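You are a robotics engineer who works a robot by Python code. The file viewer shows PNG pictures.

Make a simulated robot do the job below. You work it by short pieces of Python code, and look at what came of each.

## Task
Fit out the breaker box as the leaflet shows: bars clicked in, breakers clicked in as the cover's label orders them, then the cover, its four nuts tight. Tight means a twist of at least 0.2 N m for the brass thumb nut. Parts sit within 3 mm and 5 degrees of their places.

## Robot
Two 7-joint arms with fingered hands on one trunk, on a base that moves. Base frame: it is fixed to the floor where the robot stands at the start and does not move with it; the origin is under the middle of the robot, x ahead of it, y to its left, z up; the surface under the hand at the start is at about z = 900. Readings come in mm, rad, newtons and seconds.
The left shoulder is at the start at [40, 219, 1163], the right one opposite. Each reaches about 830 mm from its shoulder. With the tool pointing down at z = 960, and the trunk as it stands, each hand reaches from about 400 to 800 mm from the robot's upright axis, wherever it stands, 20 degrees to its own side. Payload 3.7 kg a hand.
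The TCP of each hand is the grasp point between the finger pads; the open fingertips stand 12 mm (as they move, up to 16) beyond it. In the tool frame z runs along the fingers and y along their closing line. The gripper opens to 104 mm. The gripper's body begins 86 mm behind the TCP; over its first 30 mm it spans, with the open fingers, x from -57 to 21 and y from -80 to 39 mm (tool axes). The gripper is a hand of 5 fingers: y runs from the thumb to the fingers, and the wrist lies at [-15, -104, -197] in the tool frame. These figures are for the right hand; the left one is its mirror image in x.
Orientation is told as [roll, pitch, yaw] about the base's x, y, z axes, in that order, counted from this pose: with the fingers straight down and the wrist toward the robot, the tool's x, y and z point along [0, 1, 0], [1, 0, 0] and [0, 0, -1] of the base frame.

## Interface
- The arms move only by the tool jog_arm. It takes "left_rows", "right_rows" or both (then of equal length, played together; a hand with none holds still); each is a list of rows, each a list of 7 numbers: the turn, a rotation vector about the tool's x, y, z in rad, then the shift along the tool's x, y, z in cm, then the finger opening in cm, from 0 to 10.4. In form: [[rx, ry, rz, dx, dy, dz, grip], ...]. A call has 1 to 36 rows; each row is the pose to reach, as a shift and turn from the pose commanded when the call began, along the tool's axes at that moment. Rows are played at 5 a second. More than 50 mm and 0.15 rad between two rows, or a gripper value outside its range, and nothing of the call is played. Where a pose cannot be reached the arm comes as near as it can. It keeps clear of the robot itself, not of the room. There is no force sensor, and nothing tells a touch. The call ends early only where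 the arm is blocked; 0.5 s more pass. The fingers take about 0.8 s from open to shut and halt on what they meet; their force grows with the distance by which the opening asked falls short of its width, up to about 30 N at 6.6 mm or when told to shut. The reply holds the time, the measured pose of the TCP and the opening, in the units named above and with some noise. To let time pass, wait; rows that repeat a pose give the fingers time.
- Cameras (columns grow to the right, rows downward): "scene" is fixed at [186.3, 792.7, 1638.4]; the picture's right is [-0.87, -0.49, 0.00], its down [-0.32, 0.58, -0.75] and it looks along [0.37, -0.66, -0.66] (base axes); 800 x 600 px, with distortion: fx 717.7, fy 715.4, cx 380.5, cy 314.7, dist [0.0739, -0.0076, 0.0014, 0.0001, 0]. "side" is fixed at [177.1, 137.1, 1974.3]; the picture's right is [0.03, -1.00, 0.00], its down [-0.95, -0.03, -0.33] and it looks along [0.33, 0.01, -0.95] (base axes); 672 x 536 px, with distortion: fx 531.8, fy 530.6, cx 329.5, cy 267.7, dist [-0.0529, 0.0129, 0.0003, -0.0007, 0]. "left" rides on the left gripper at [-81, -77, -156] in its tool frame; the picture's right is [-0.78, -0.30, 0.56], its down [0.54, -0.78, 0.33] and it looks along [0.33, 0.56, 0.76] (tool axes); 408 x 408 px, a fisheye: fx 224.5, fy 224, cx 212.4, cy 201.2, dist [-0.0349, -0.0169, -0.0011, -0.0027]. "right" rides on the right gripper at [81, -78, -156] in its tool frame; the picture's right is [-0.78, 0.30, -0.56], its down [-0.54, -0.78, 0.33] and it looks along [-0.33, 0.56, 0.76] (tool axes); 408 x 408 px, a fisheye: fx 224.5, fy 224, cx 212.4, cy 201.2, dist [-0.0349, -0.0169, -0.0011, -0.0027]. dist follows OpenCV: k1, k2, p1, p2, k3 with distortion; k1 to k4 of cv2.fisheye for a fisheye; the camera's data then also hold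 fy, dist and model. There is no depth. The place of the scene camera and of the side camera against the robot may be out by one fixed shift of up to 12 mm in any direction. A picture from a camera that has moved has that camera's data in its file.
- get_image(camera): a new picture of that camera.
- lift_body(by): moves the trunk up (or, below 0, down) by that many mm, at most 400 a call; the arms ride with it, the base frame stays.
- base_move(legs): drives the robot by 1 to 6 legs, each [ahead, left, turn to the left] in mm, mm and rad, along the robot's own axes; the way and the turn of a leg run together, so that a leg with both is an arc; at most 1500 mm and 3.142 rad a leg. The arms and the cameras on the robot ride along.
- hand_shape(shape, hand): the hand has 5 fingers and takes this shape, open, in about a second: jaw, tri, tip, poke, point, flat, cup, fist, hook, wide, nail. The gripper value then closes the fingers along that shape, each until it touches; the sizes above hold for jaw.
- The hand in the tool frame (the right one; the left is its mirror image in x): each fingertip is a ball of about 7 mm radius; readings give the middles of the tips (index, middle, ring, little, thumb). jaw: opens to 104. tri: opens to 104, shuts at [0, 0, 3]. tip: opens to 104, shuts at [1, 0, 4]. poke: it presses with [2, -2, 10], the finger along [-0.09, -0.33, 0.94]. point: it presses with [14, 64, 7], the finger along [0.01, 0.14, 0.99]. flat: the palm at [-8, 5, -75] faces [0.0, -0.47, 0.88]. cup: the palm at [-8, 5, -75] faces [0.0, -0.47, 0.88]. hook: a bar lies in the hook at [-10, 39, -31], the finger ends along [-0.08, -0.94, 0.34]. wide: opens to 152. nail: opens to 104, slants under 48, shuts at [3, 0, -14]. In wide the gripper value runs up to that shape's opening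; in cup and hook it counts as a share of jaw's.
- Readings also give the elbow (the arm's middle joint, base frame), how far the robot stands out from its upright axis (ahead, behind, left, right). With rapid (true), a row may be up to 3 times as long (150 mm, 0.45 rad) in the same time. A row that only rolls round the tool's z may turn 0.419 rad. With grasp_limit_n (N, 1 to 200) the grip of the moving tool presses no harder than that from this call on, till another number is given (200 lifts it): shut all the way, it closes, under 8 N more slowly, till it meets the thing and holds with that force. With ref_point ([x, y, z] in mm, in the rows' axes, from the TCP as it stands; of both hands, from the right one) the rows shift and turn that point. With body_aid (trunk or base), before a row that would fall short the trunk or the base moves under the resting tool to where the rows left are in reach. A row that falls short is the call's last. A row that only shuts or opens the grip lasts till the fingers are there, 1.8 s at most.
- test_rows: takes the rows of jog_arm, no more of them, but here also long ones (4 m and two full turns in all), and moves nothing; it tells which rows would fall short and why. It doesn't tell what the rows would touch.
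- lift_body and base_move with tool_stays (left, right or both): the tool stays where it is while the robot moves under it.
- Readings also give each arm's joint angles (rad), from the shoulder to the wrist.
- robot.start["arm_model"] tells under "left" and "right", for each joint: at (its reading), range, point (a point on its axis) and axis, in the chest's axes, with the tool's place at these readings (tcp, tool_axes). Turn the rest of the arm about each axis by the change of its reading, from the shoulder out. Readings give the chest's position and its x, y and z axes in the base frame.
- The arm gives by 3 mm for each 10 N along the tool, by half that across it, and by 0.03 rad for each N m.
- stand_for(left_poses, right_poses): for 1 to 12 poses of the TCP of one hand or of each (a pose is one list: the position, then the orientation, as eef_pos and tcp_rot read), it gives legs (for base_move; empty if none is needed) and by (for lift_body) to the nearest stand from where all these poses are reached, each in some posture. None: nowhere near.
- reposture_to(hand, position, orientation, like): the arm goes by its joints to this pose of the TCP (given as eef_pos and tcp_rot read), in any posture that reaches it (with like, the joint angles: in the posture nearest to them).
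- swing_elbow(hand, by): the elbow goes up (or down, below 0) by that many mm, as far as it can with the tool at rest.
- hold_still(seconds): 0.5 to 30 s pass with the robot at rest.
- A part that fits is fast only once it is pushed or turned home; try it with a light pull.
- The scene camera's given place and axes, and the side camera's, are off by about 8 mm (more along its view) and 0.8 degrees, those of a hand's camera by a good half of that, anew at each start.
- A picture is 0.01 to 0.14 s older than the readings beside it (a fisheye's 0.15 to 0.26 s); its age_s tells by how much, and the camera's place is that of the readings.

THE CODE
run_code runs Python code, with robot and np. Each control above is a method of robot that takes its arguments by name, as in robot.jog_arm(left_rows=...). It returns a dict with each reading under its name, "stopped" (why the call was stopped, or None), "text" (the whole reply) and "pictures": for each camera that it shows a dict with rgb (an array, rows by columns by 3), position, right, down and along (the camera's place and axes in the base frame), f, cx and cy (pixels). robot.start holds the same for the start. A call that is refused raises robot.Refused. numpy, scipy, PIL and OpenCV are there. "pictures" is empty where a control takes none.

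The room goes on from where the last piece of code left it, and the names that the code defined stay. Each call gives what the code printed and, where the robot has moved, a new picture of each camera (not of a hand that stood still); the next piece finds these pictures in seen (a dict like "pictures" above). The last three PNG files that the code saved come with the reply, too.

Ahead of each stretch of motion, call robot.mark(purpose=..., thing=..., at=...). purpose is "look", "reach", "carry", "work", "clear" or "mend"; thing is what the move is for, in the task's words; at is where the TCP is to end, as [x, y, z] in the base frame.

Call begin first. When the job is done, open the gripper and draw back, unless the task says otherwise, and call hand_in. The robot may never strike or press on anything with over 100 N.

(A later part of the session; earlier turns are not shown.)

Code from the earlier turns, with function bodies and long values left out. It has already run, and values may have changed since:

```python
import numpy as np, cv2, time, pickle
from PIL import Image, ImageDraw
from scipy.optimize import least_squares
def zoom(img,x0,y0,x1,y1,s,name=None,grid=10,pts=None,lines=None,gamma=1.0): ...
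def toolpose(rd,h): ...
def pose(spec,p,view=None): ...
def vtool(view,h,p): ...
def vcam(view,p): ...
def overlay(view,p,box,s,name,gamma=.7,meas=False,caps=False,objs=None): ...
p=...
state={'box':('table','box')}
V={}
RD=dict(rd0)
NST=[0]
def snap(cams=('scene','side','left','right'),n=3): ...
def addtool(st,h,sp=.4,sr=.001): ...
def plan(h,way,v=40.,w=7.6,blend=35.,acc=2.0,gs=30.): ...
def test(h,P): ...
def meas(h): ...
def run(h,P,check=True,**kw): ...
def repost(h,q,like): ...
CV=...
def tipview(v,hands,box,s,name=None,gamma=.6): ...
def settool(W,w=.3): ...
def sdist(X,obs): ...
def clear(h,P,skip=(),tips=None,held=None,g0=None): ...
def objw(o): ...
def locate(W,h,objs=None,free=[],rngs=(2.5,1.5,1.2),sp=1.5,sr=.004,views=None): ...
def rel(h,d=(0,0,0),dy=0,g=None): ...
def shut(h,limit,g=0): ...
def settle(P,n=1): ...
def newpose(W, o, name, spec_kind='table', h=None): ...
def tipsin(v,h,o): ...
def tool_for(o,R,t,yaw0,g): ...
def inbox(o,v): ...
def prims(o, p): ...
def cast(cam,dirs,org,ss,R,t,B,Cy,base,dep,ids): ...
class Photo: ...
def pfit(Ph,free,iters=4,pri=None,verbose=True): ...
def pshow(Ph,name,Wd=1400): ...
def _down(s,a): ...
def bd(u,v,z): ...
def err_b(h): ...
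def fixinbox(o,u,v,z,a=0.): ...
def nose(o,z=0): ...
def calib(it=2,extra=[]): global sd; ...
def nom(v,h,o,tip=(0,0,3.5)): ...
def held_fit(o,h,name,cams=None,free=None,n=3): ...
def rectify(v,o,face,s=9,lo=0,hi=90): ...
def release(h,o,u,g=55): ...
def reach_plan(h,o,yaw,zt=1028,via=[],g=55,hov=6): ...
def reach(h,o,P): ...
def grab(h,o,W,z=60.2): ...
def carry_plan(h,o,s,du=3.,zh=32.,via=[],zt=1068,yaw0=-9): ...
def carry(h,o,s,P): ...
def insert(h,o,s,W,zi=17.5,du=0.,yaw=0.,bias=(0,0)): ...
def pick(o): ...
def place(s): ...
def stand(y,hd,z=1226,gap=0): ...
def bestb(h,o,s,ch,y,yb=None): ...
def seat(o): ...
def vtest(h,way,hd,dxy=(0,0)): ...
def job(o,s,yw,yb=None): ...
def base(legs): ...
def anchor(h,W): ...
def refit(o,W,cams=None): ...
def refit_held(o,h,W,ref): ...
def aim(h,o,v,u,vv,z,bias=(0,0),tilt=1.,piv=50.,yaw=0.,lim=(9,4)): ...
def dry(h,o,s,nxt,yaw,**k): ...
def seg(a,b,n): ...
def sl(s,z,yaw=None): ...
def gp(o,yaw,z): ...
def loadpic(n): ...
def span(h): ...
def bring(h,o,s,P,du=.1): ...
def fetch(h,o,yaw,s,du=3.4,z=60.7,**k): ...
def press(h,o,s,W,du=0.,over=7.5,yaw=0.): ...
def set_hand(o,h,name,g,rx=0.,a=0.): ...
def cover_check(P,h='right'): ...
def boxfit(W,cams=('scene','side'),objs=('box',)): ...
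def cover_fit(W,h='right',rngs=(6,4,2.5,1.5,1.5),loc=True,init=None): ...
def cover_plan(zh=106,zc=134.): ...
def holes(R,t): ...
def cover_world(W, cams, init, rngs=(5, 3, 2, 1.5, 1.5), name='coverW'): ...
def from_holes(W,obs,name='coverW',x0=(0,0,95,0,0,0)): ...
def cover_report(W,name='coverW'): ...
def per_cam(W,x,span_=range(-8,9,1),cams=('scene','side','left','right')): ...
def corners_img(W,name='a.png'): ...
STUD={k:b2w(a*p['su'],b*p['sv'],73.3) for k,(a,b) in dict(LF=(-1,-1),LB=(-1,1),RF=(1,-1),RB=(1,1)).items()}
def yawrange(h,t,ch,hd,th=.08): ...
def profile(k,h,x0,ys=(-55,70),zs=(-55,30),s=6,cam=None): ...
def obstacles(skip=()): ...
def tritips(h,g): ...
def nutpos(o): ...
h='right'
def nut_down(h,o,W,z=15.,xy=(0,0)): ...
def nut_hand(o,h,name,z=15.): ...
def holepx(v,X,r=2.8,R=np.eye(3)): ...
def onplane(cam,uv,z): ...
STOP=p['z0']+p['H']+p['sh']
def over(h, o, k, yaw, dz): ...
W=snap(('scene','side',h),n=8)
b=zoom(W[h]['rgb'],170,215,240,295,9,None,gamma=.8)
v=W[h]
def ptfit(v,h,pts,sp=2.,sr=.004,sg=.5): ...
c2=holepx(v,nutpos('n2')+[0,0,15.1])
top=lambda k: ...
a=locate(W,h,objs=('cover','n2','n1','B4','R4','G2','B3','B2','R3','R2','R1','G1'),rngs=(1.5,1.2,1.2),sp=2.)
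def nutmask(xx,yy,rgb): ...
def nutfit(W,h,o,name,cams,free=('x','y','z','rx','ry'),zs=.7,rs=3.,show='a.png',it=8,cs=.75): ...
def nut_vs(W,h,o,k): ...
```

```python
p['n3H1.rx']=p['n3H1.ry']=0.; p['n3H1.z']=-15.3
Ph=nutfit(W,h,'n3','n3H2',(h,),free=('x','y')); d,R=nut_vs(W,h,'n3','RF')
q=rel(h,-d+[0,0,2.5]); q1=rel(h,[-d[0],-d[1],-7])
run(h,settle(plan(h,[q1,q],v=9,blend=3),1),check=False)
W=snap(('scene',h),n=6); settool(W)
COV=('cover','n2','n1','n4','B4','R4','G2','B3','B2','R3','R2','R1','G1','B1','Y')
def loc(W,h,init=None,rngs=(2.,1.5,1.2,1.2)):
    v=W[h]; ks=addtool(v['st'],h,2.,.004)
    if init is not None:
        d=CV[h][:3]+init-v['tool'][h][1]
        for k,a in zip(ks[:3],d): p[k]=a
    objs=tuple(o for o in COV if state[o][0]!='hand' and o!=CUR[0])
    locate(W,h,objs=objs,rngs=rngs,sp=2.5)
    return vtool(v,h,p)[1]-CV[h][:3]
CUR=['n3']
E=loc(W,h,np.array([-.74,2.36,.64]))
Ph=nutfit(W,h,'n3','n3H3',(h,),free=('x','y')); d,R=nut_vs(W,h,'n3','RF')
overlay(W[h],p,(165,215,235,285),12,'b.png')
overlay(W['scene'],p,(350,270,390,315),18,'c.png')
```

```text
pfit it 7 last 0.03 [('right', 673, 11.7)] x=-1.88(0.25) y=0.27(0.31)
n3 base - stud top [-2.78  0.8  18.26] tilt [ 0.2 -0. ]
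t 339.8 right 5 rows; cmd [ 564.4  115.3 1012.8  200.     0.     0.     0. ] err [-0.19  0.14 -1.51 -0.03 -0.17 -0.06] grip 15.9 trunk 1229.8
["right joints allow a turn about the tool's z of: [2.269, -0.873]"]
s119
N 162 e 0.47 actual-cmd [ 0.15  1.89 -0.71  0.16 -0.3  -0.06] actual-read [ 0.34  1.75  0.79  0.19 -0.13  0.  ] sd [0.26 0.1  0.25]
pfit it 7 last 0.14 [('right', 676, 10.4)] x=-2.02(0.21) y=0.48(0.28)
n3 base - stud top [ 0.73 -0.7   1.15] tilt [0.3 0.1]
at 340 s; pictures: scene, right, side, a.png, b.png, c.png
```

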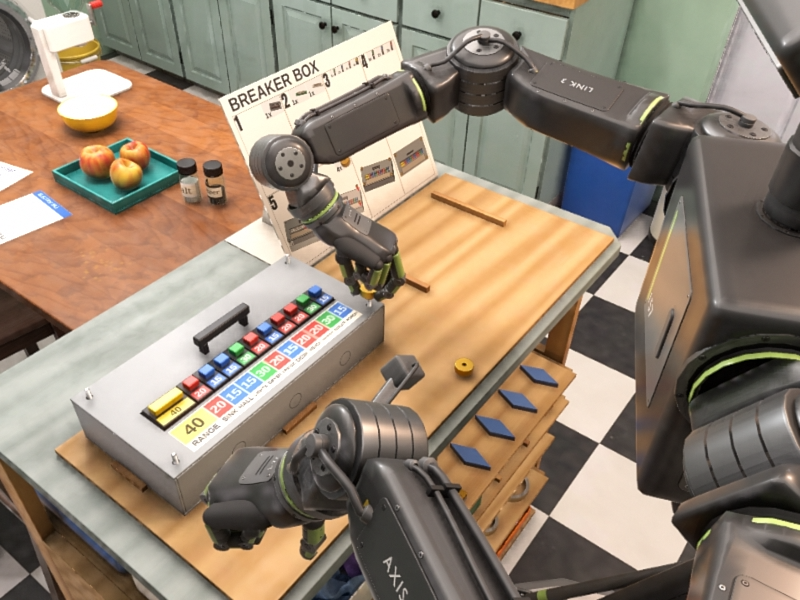

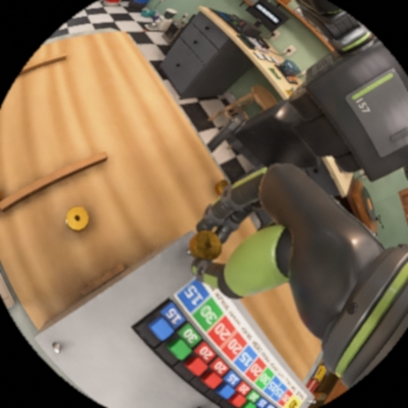

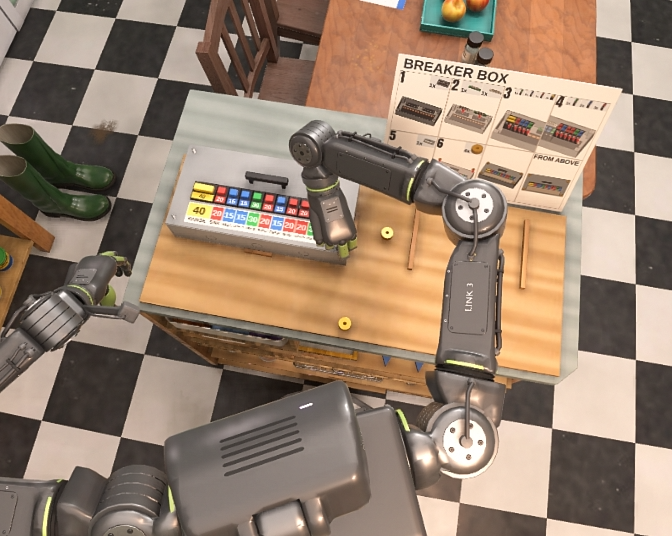

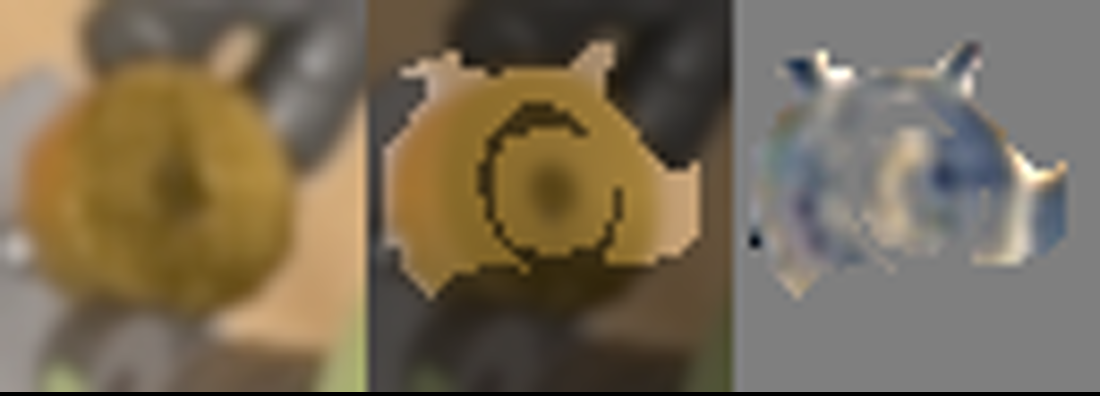

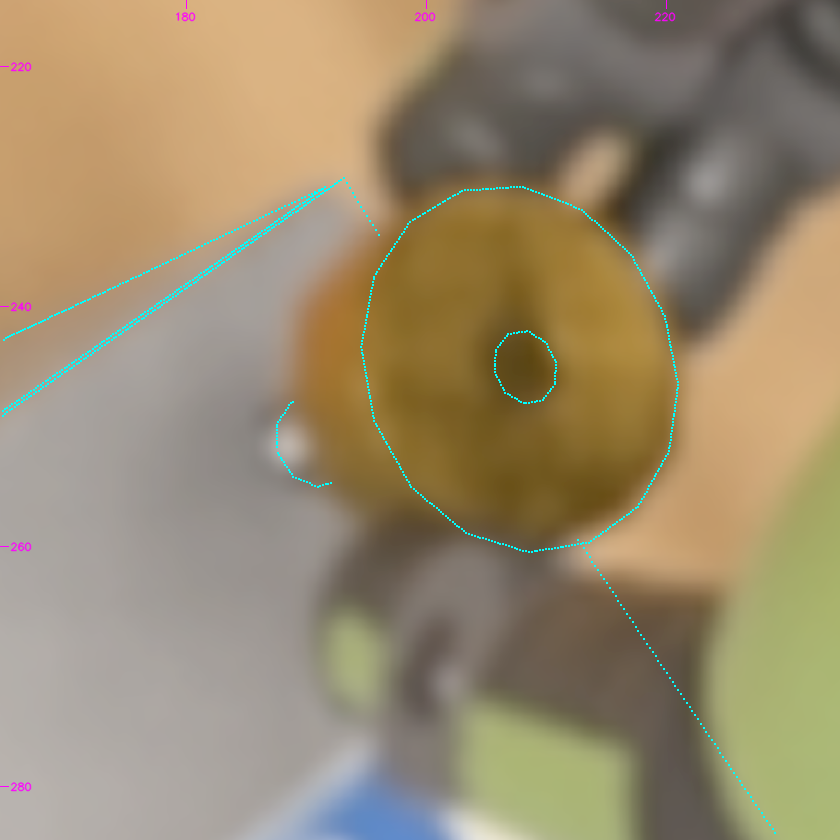

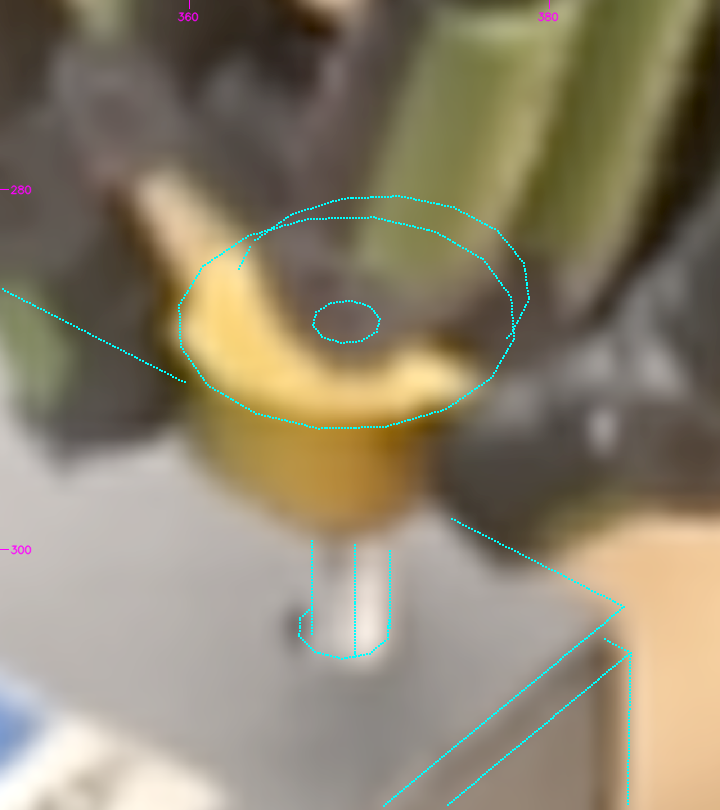

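```python
print(RD[h+'_fingertips'])
ims=[zoom(V[k]['rgb'],180,222,232,274,9,None,gamma=.7) for k in('s116right','s118right','s119right')]
Image.fromarray(np.hstack(ims)).save('b.png')
p.setdefault('ur2',8.); p.setdefault('uhr',2.8)
s8=snap(('scene',),n=12)['scene']
ims=[zoom(s8['rgb'],450,352,480,384,14,None,gamma=.8),zoom(V['s113scene']['rgb'],356,274,386,306,14,None,gamma=.8),zoom(s8['rgb'],353,275,383,307,14,None,gamma=.8)]
Image.fromarray(np.hstack(ims)).save('c.png')
Ph=[Photo(s8,['n1'],p,ss=6),Photo(V['s113scene'],['n2'],p,ss=6)]
old={k:p[k] for k in('u0','ur2','uh','ur')}
pfit(Ph,['u0','ur2','uh','ur'],iters=8,pri={}); pshow(Ph,'a.png',900); print(old)
```

```text
[[8.9, 14.8, 4.4], [-9.0, 15.1, 2.6], [-25.0, -4.4, -65.4], [-37.0, -5.0, -71.2], [0.1, -18.4, 3.2]]
s120
pfit it 7 last 0.34 [('scene', 537, 11.8), ('scene', 415, 12.6)] u0=2.17(0.30) ur2=11.15(0.25) uh=15.36(0.09) ur=13.16(0.09)
{'u0': 5.0, 'ur2': 8.0, 'uh': np.float64(15.092269384666462), 'ur': np.float64(12.902587604261479)}
at 340 s; pictures: b.png, c.png, a.png
```

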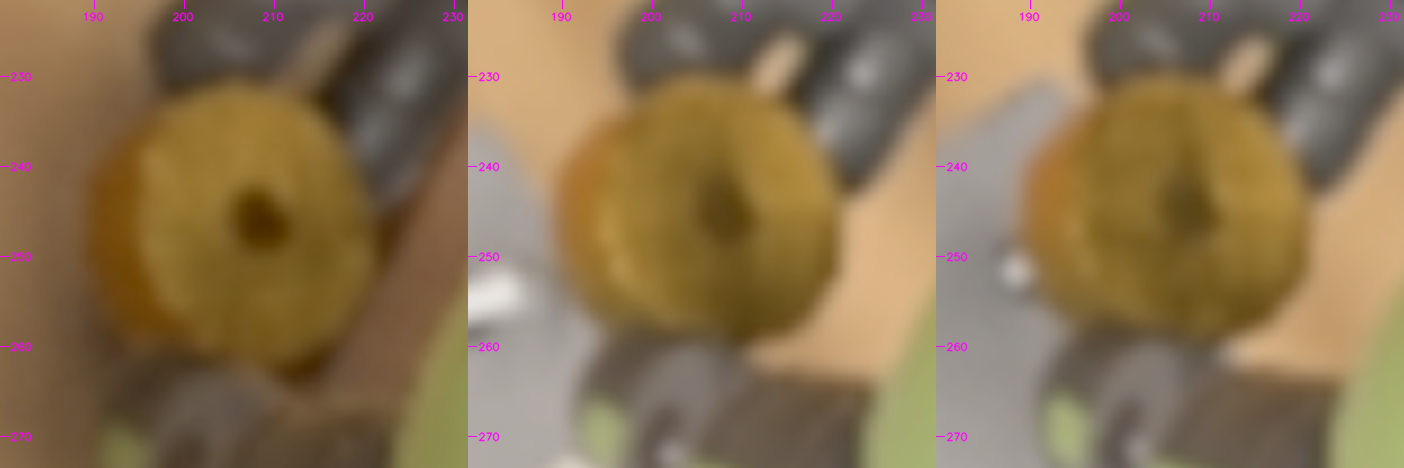

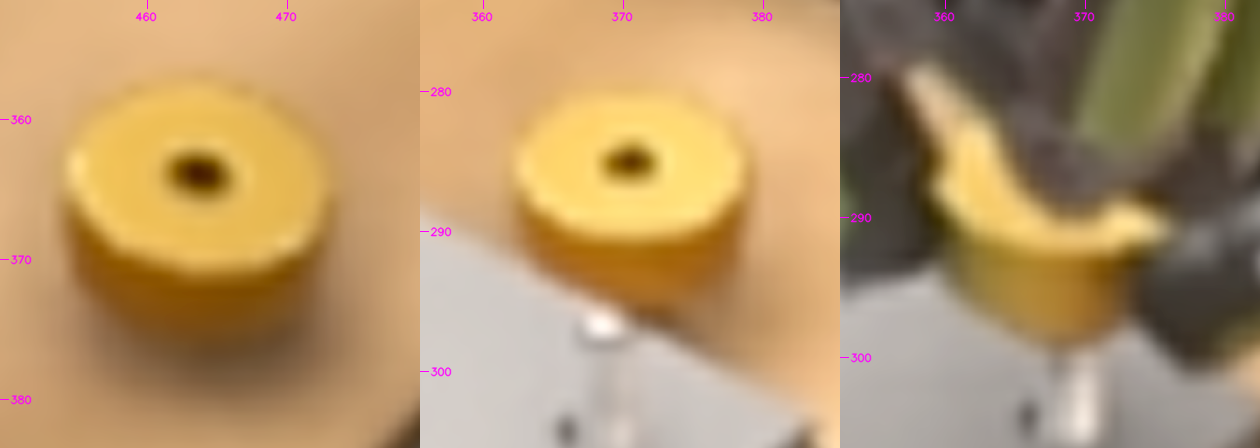

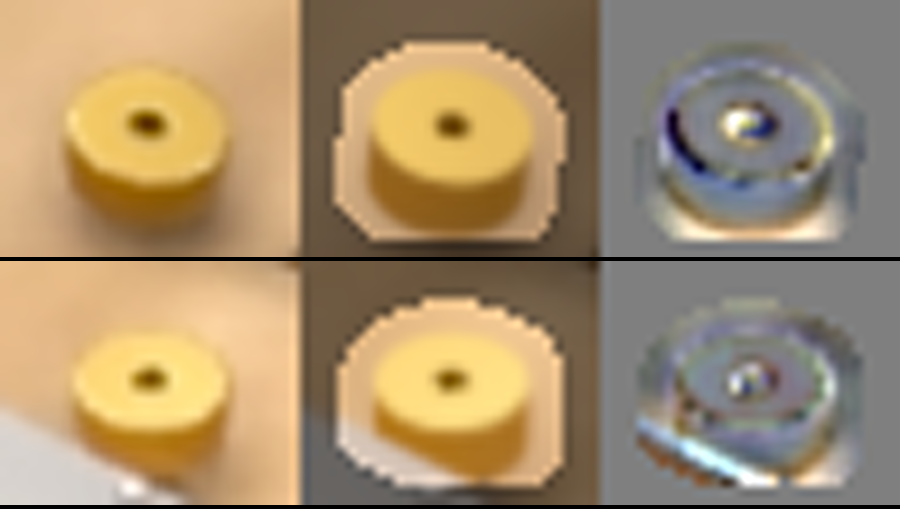

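```python
p.update(u0=2.6,ur2=9.,uh=15.1,ur=13.0)
def scenemask(xx,yy,rgb):
    r,g,b=[rgb[...,i].astype(float) for i in range(3)]
    finger=((r-b<25)&(r<128))|((g>r+2)&(g>b+15))
    return ~(cv2.dilate(finger.astype(np.uint8),np.ones((2,2),np.uint8))>0)
def nutfit(W,h,o,name,cams,free=('x','y','z','rx','ry'),zs=.7,rs=3.,show='a.png',it=8,cs=.7):
    old=state[o][1]
    for k in('x','y','z','a','rx','ry'): p[name+'.'+k]=p.get(old+'.'+k,0.)
    state[o]=('hand',name,h)
    for v in W.values(): v['state']=dict(v['state']); v['state'][o]=state[o]
    pri={name+'.z':(p[old+'.z'],zs),name+'.rx':(0,np.radians(rs)),name+'.ry':(0,np.radians(rs))}
    Ph=[Photo(W[c],[o],p,capscale=cs if c==h else .55,mask=nutmask if c==h else scenemask,ss=4 if c==h else 6) for c in cams]
    pfit(Ph,[name+'.'+k for k in free],iters=it,pri=pri); pshow(Ph,show,1100); return Ph
Ph=nutfit(W,h,'n3','n3H4',(h,'scene'),zs=1.5,rs=4.); d,R=nut_vs(W,h,'n3','RF')
```

```text
pfit it 7 last 0.33 [('right', 731, 10.1), ('scene', 248, 33.0)] x=-1.11(0.18) y=1.07(0.21) z=-14.85(0.20) rx=-0.61(0.30) ry=-1.88(0.78)
n3 base - stud top [-0.14 -0.04  1.6 ] tilt [ 0.4 -1.9]
at 340 s; pictures: a.png
```

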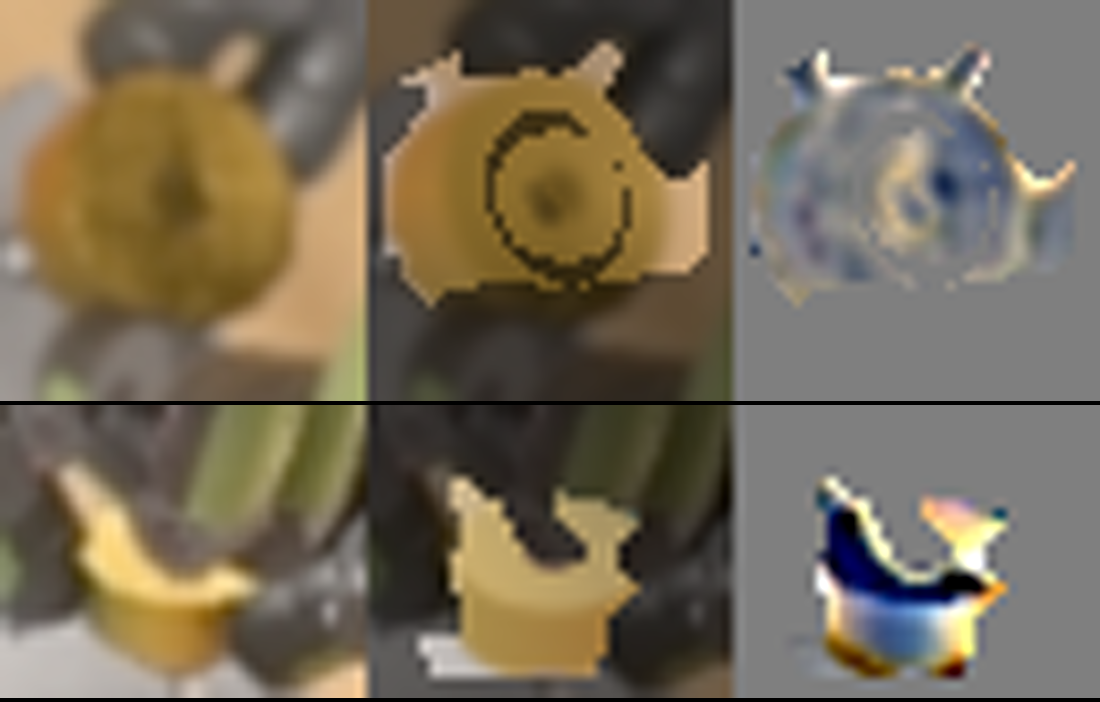

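```python
p.update(u0=4.,ur2=9.5); state['n3']=('hand','n3H3',h)
q1=rel(h,[-.8,.7,-1.]); q=rel(h,[-.8,.7,-6.])
run(h,settle(plan(h,[q1,q],v=3,blend=0,acc=1),1),check=False); print(RD[h+'_fingertips'])
def look(h,o,k,E=None,free=('x','y'),zs=.7,n=6):
    W=snap(('scene',h),n=n); settool(W); E=loc(W,h,E)
    nutfit(W,h,o,o+'H%d'%NST[0],(h,),free=free,zs=zs); d,R=nut_vs(W,h,o,k)
    v=W[h]; c=vcam(v,p).proj(pose(state[o],p,v)[1]+[0,0,12]); x,y=np.round(c).astype(int)
    a=overlay(v,p,(x-35,y-35,x+35,y+35),9,None)
    c=vcam(W['scene'],p).proj(STUD[k]+[0,0,18]); x,y=np.round(c).astype(int)
    b=overlay(W['scene'],p,(x-21,y-21,x+21,y+21),15,None); b2=zoom(W['scene']['rgb'],x-21,y-21,x+21,y+21,15,None,gamma=.8)
    Image.fromarray(np.hstack([a,b,b2])).save('a.png')
    return W,E,d
W,E,d=look(h,'n3','RF',E)
```

```text
t 341.1 right 5 rows; cmd [ 563.6  116.  1006.8  200.     0.     0.     0. ] err [-0.49  0.64 -1.21 -0.03 -0.17 -0.06] grip 15.9 trunk 1229.8
["right joints allow a turn about the tool's z of: [2.269, -0.873]"]
[[8.9, 14.8, 4.4], [-9.0, 15.1, 2.6], [-25.0, -4.4, -65.4], [-37.0, -5.0, -71.2], [0.1, -18.4, 3.2]]
s121
N 127 e 0.52 actual-cmd [ 0.34  1.07 -0.57  0.07 -0.29 -0.15] actual-read [ 0.83  0.43  0.63  0.1  -0.12 -0.1 ] sd [0.26 0.13 0.27]
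pfit it 7 last 0.16 [('right', 749, 9.3)] x=-1.37(0.16) y=0.88(0.21)
n3 base - stud top [-0.5  -0.32 -4.71] tilt [ 0.3 -0. ]
at 341 s; pictures: scene, right, side, a.png
```

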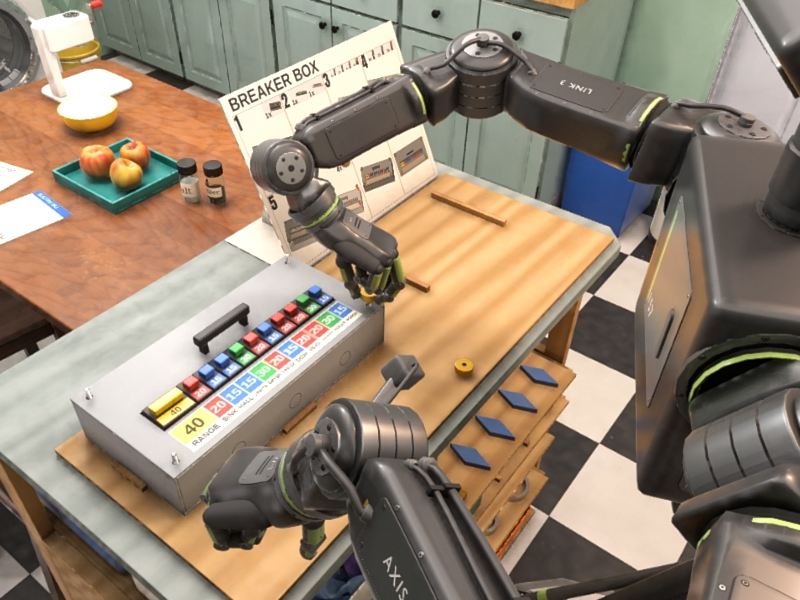

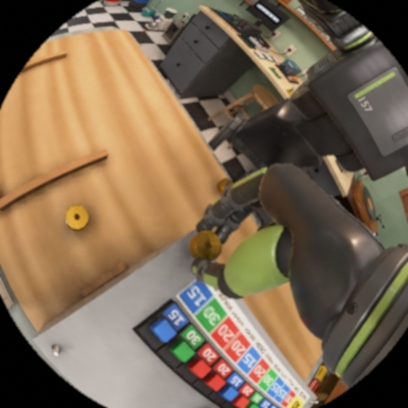

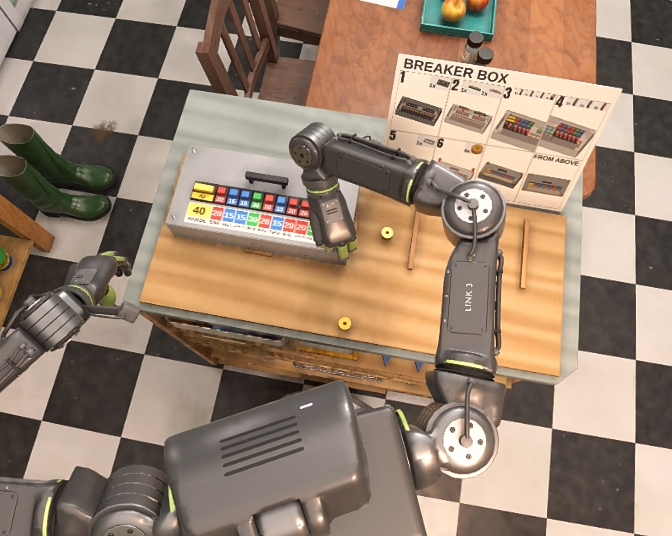

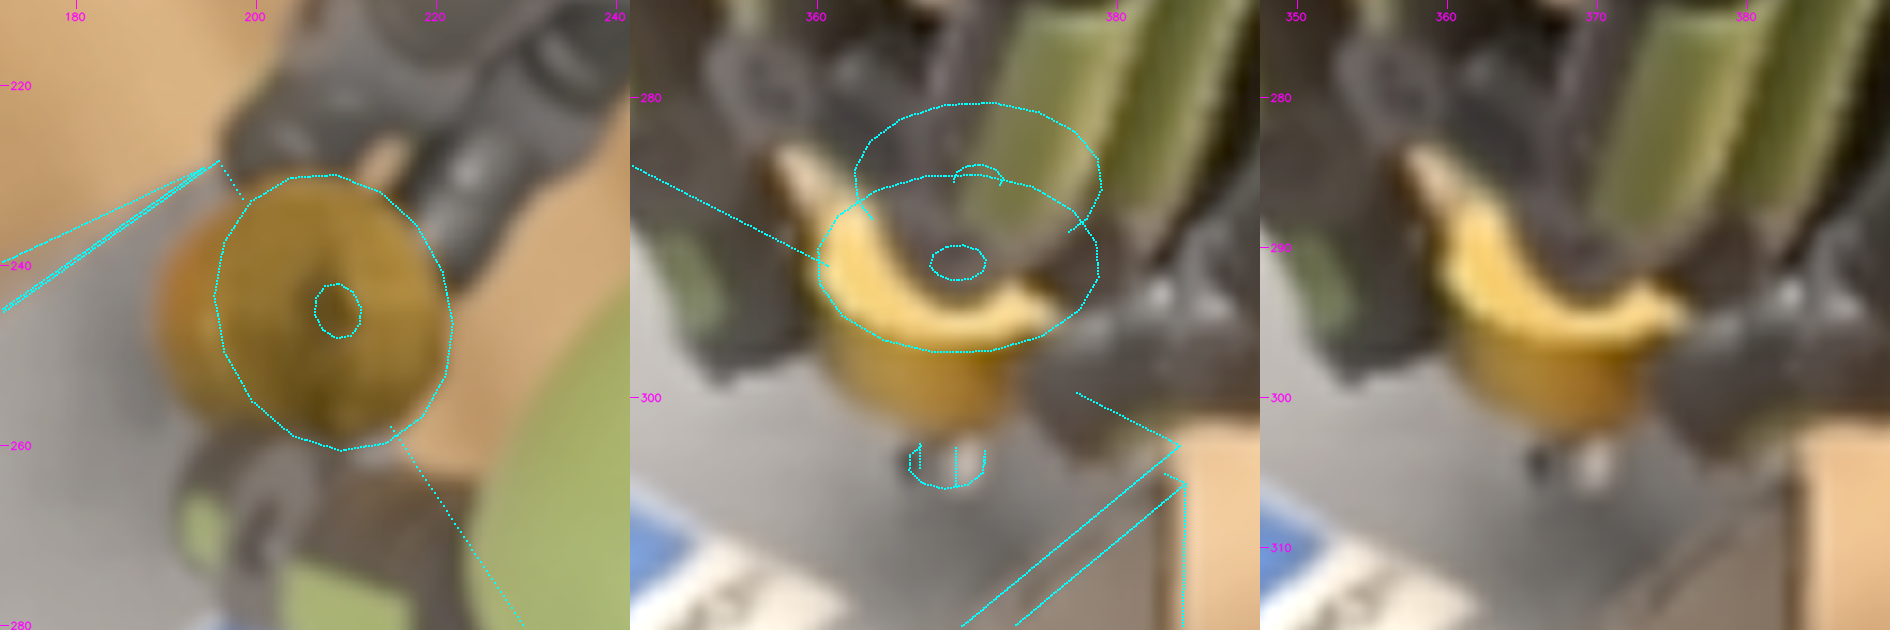

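```python
q=rel(h,[0,0,-5.])
run(h,settle(plan(h,[q],v=2.5,blend=0,acc=1),1),check=False); print(RD[h+'_fingertips'])
W,E,d=look(h,'n3','RF',E)
```

```text
t 342.2 right 5 rows; cmd [ 563.6  116.  1001.8  200.     0.     0.     0. ] err [ 0.01  0.64 -0.01 -0.03 -0.17 -0.06] grip 15.8 trunk 1229.8
["right joints allow a turn about the tool's z of: [2.269, -0.873]"]
[[8.9, 14.8, 4.4], [-9.0, 15.1, 2.6], [-25.0, -4.4, -65.4], [-37.0, -5.0, -71.2], [-1.7, -18.1, 3.1]]
s122
N 113 e 0.52 actual-cmd [ 0.43  1.3   0.76  0.08 -0.37 -0.18] actual-read [ 0.42  0.67  0.77  0.11 -0.2  -0.12] sd [0.25 0.12 0.26]
pfit it 7 last 0.13 [('right', 758, 9.8)] x=-1.52(0.22) y=0.84(0.38)
n3 base - stud top [-0.34 -0.21 -8.38] tilt [ 0.4 -0. ]
at 342 s; pictures: scene, right, side, a.png
```

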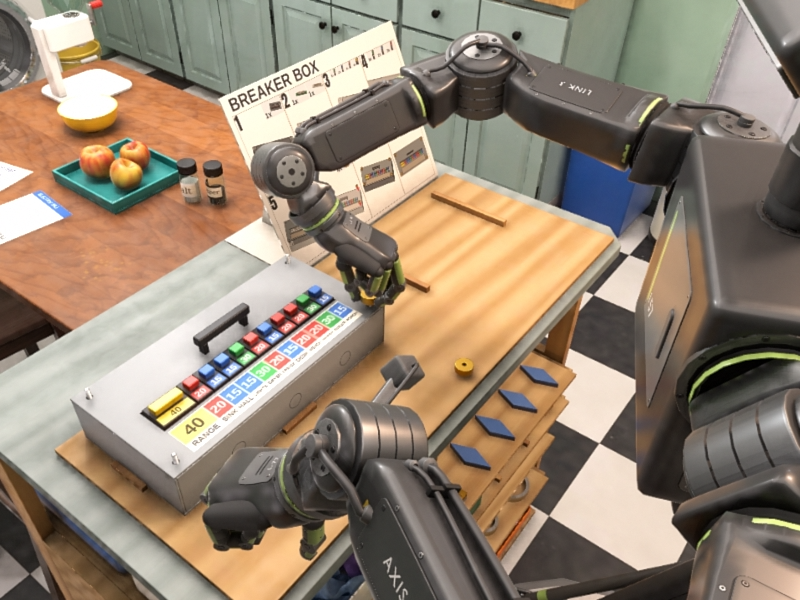

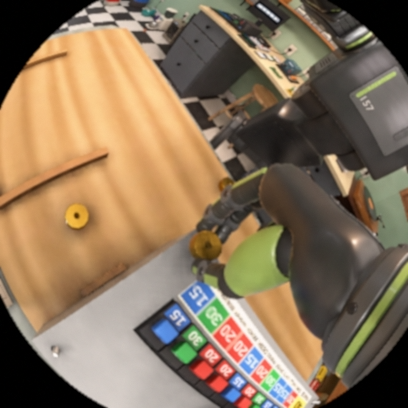

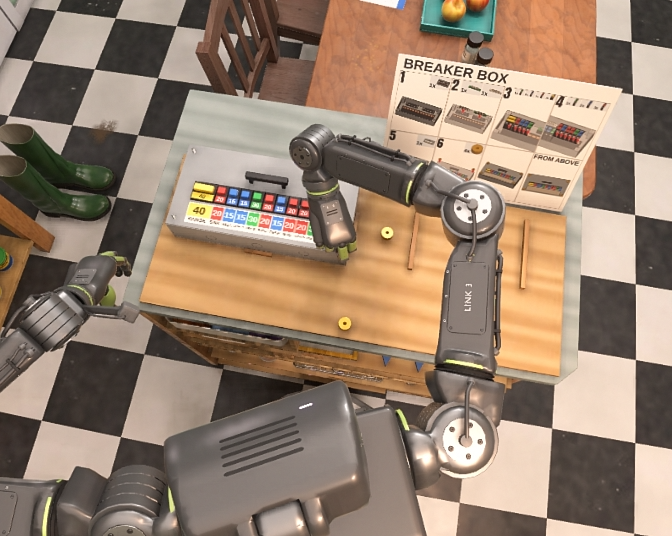

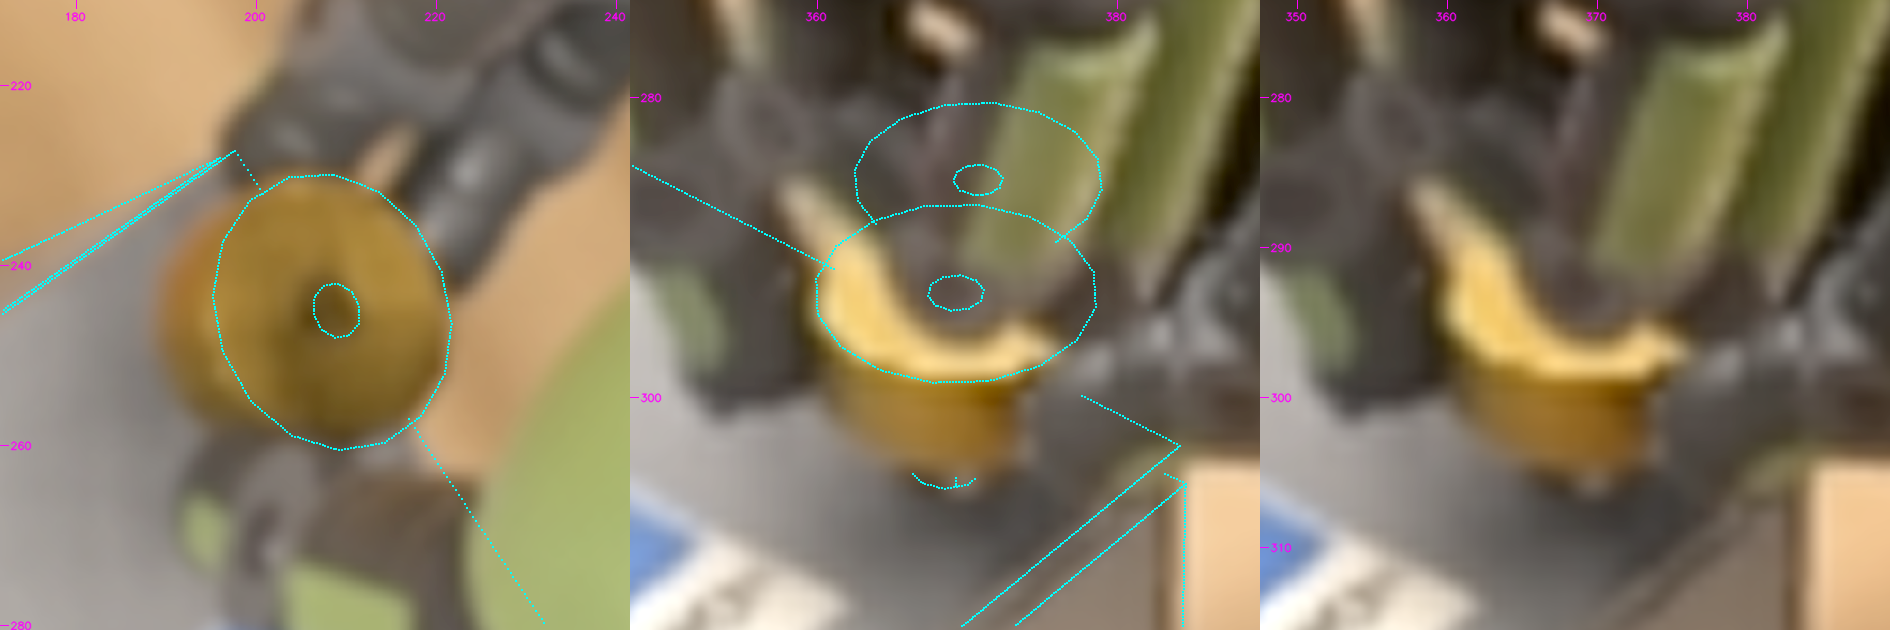

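```python
q=rel(h,[0,0,-2.])
run(h,[rel(h,[0,0,-1.]),q,q],check=False); print(RD[h+'_fingertips'])
W,E,d=look(h,'n3','RF',E)
```

```text
t 342.9 right 3 rows; cmd [563.6 116.  999.8 200.    0.    0.    0. ] err [-2.09  0.24 -0.21 -0.03 -0.17 -0.06] grip 14.9 trunk 1229.8
["right joints allow a turn about the tool's z of: [2.269, -0.873]"]
[[8.9, 14.8, 4.4], [-8.9, 13.9, 3.3], [-25.0, -4.4, -65.4], [-37.0, -5.0, -71.2], [-1.7, -18.1, 3.1]]
s123
N 116 e 0.54 actual-cmd [ 0.02  1.28  0.54  0.08 -0.28 -0.09] actual-read [ 2.11  1.05  0.75  0.11 -0.11 -0.04] sd [0.25 0.13 0.27]
pfit it 3 last 0.03 [('right', 734, 9.6)] x=-1.49(0.23) y=0.66(0.23)
n3 base - stud top [ -0.55  -0.15 -10.59] tilt [0.3 0. ]
at 343 s; pictures: scene, side, a.png
```

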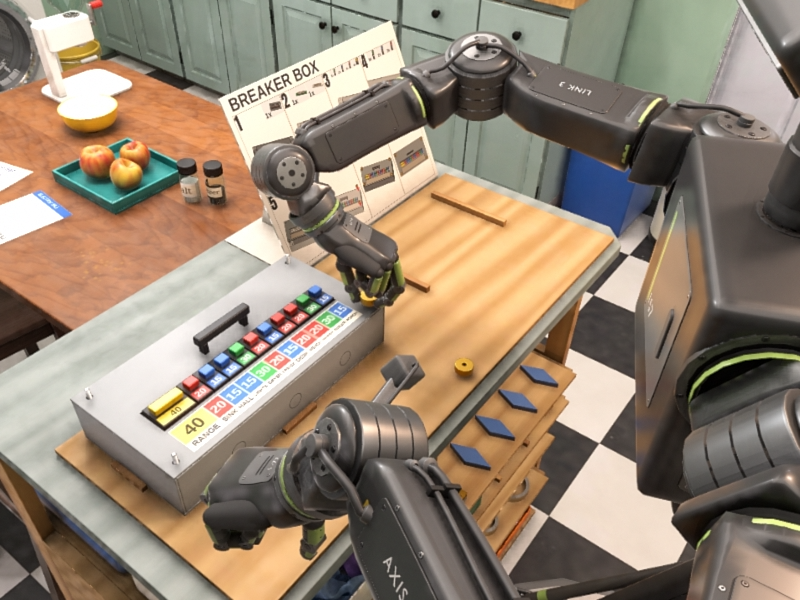

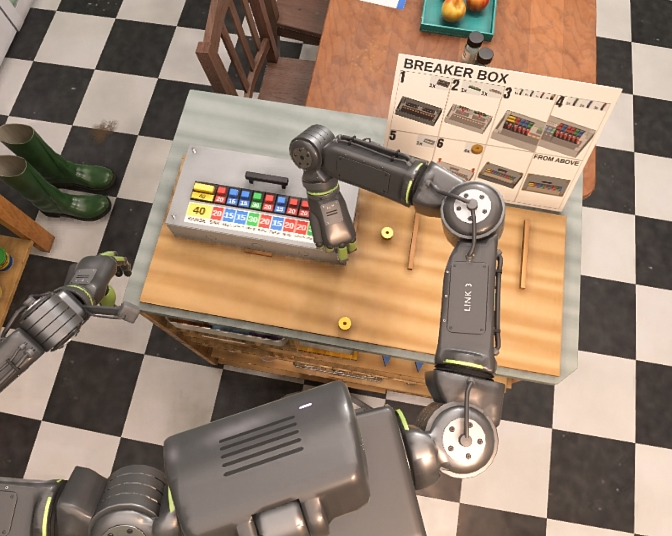

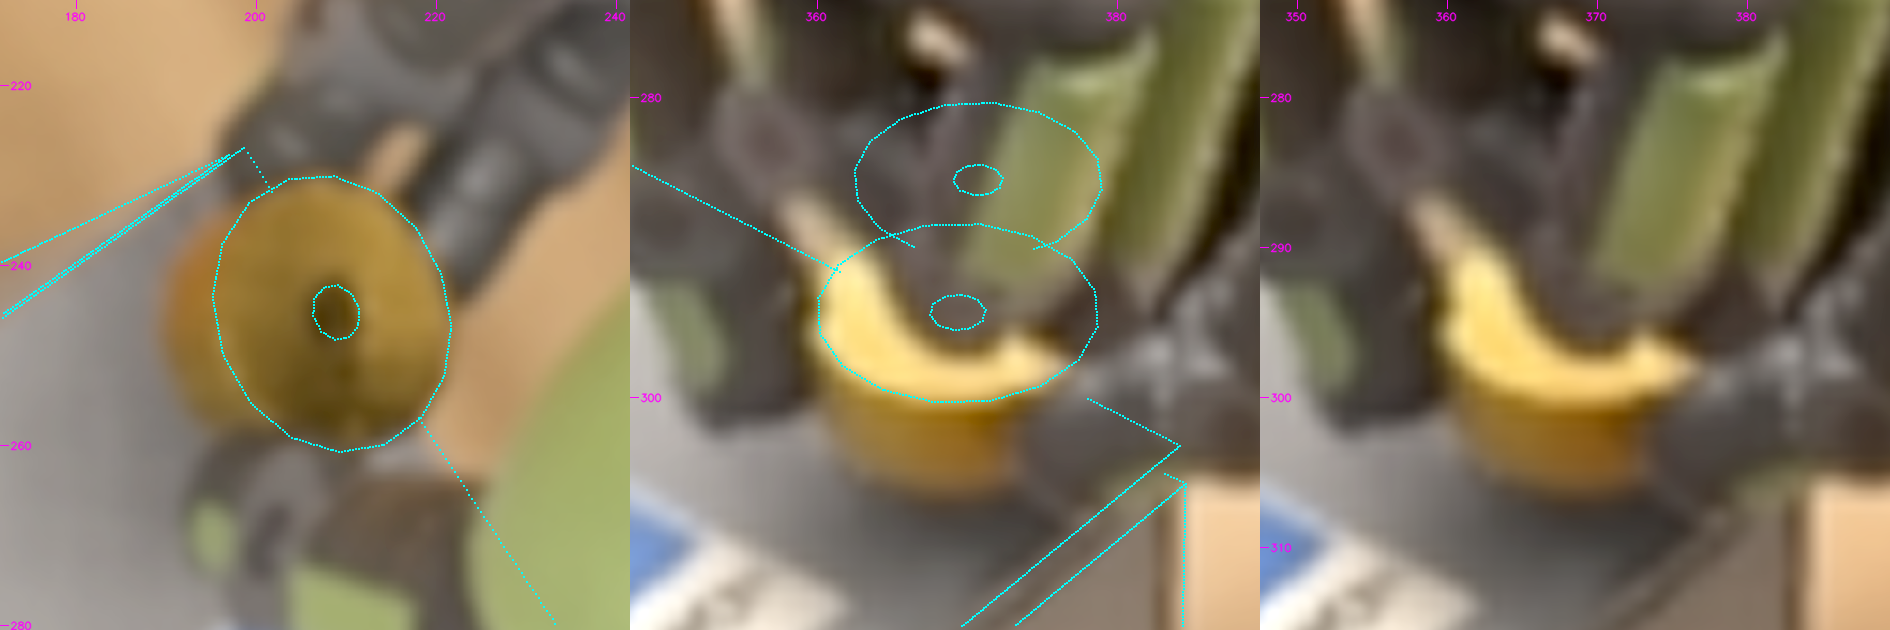

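```python
q=rel(h,[0,0,-2.])
run(h,[rel(h,[0,0,-1.]),q,q],check=False); print(RD[h+'_fingertips'])
W,E,d=look(h,'n3','RF',E)
```

```text
t 343.8 right 3 rows; cmd [563.6 116.  997.8 200.    0.    0.    0. ] err [-1.09 -0.66  0.39 -0.03 -0.17 -0.06] grip 14.9 trunk 1229.8
["right joints allow a turn about the tool's z of: [2.269, -0.873]"]
[[8.6, 14.0, 4.8], [-8.9, 13.9, 3.3], [-25.0, -4.4, -65.4], [-37.0, -5.0, -71.2], [-1.7, -18.1, 3.1]]
s124
N 116 e 0.50 actual-cmd [-0.21  1.36  1.97  0.09 -0.29 -0.02] actual-read [ 0.88  2.02  1.57  0.11 -0.12  0.03] sd [0.24 0.12 0.26]
pfit it 3 last 0.02 [('right', 727, 10.2)] x=-1.14(0.24) y=0.57(0.33)
n3 base - stud top [ -0.82   0.27 -11.17] tilt [0.3 0.1]
at 344 s; pictures: scene, side, a.png
```

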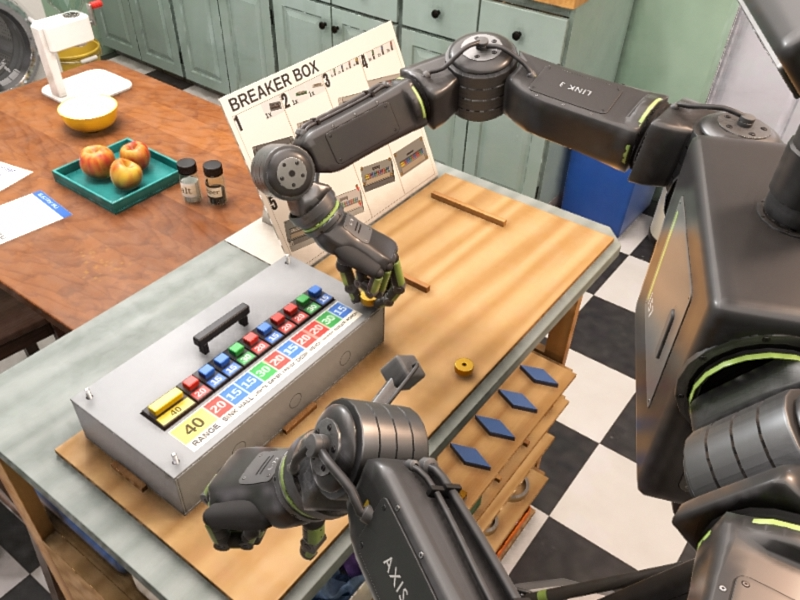

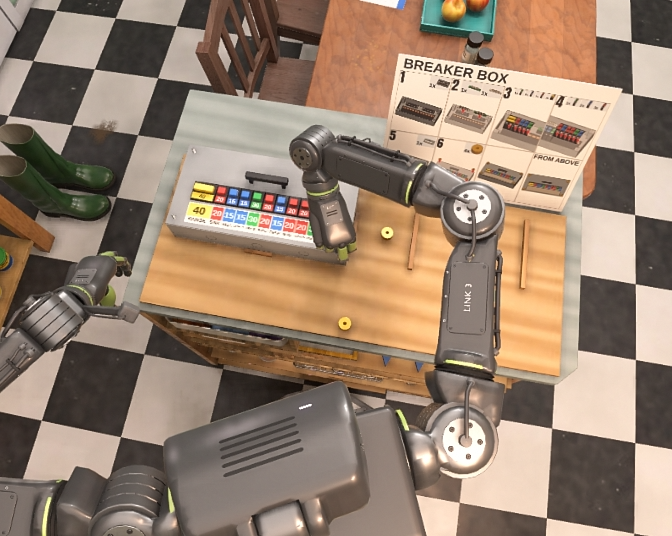

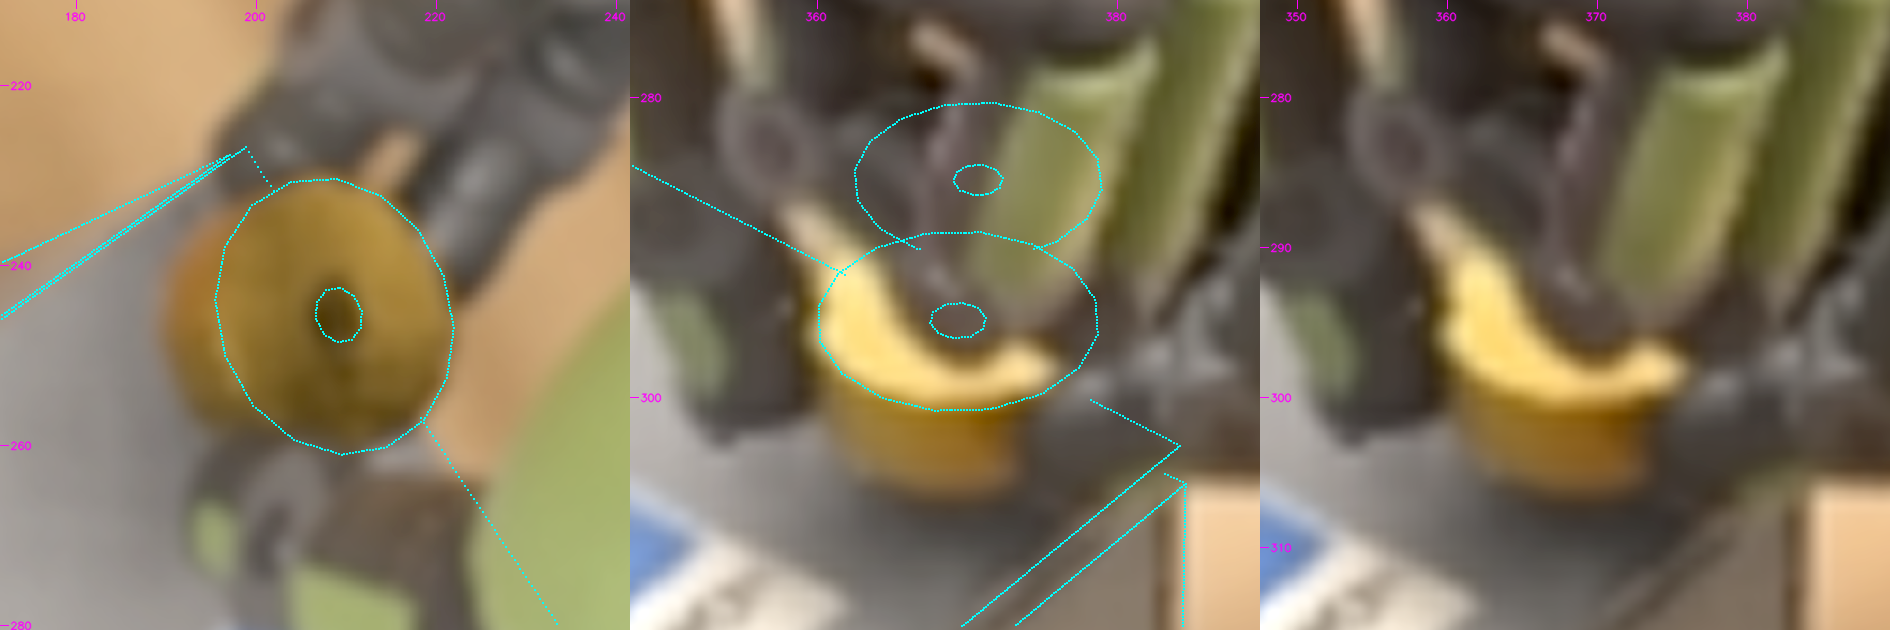

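```python
def roll(h,dy,w=12.,n_set=1,**kw):
    q=rel(h,dy=dy); P=settle(plan(h,[q],w=w,acc=1.6),n_set)
    run(h,P,**kw); print(RD[h+'_fingertips'],RD[h+'_joint angles'],RD[h+'_elbow'])
def twist(h):
    t=np.array(RD[h+'_fingertips']); m=(t[0]+t[1])/2; d=m-t[4]
    return np.degrees(np.arctan2(d[0],d[1])).round(1), span(h)
robot.mark(purpose='work',thing='brass thumb nut',at=[float(x) for x in (STUD['RF']+[0,0,15]).round()])
print(twist(h)); roll(h,-90); print(twist(h))
W,E,d=look(h,'n3','RF',None)
```

```text
(np.float64(2.8), np.float64(32.05))
t 346.3 right 11 rows; cmd [563.6 116.  997.8 110.    0.    0.    0. ] err [ 1.81 -1.26  1.79  0.12  0.   -0.23] grip 14.7 trunk 1230.0
["right joints allow a turn about the tool's z of: [0.698, -2.443]"]
[[8.8, 14.5, 5.0], [-8.9, 13.9, 3.3], [-25.0, -4.4, -65.4], [-37.0, -5.0, -71.2], [-1.7, -18.1, 3.1]] [1.78, 0.878, -1.972, 1.721, 2.269, -0.955, -1.14] [453.4, -216.1, 1268.1]
(np.float64(2.9), np.float64(32.3))
s125
N 48 e 0.44 actual-cmd [ 1.35  0.12  1.85  0.37  0.01 -0.16] actual-read [-0.46  1.38  0.05  0.24  0.01  0.07] sd [0.43 0.22 0.3 ]
pfit it 7 last 0.09 [('right', 666, 6.0)] x=-1.11(0.21) y=1.09(0.20)
n3 base - stud top [ -0.42   0.96 -11.3 ] tilt [-0.2 -0.1]
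at 346 s; pictures: scene, right, side, a.png
```

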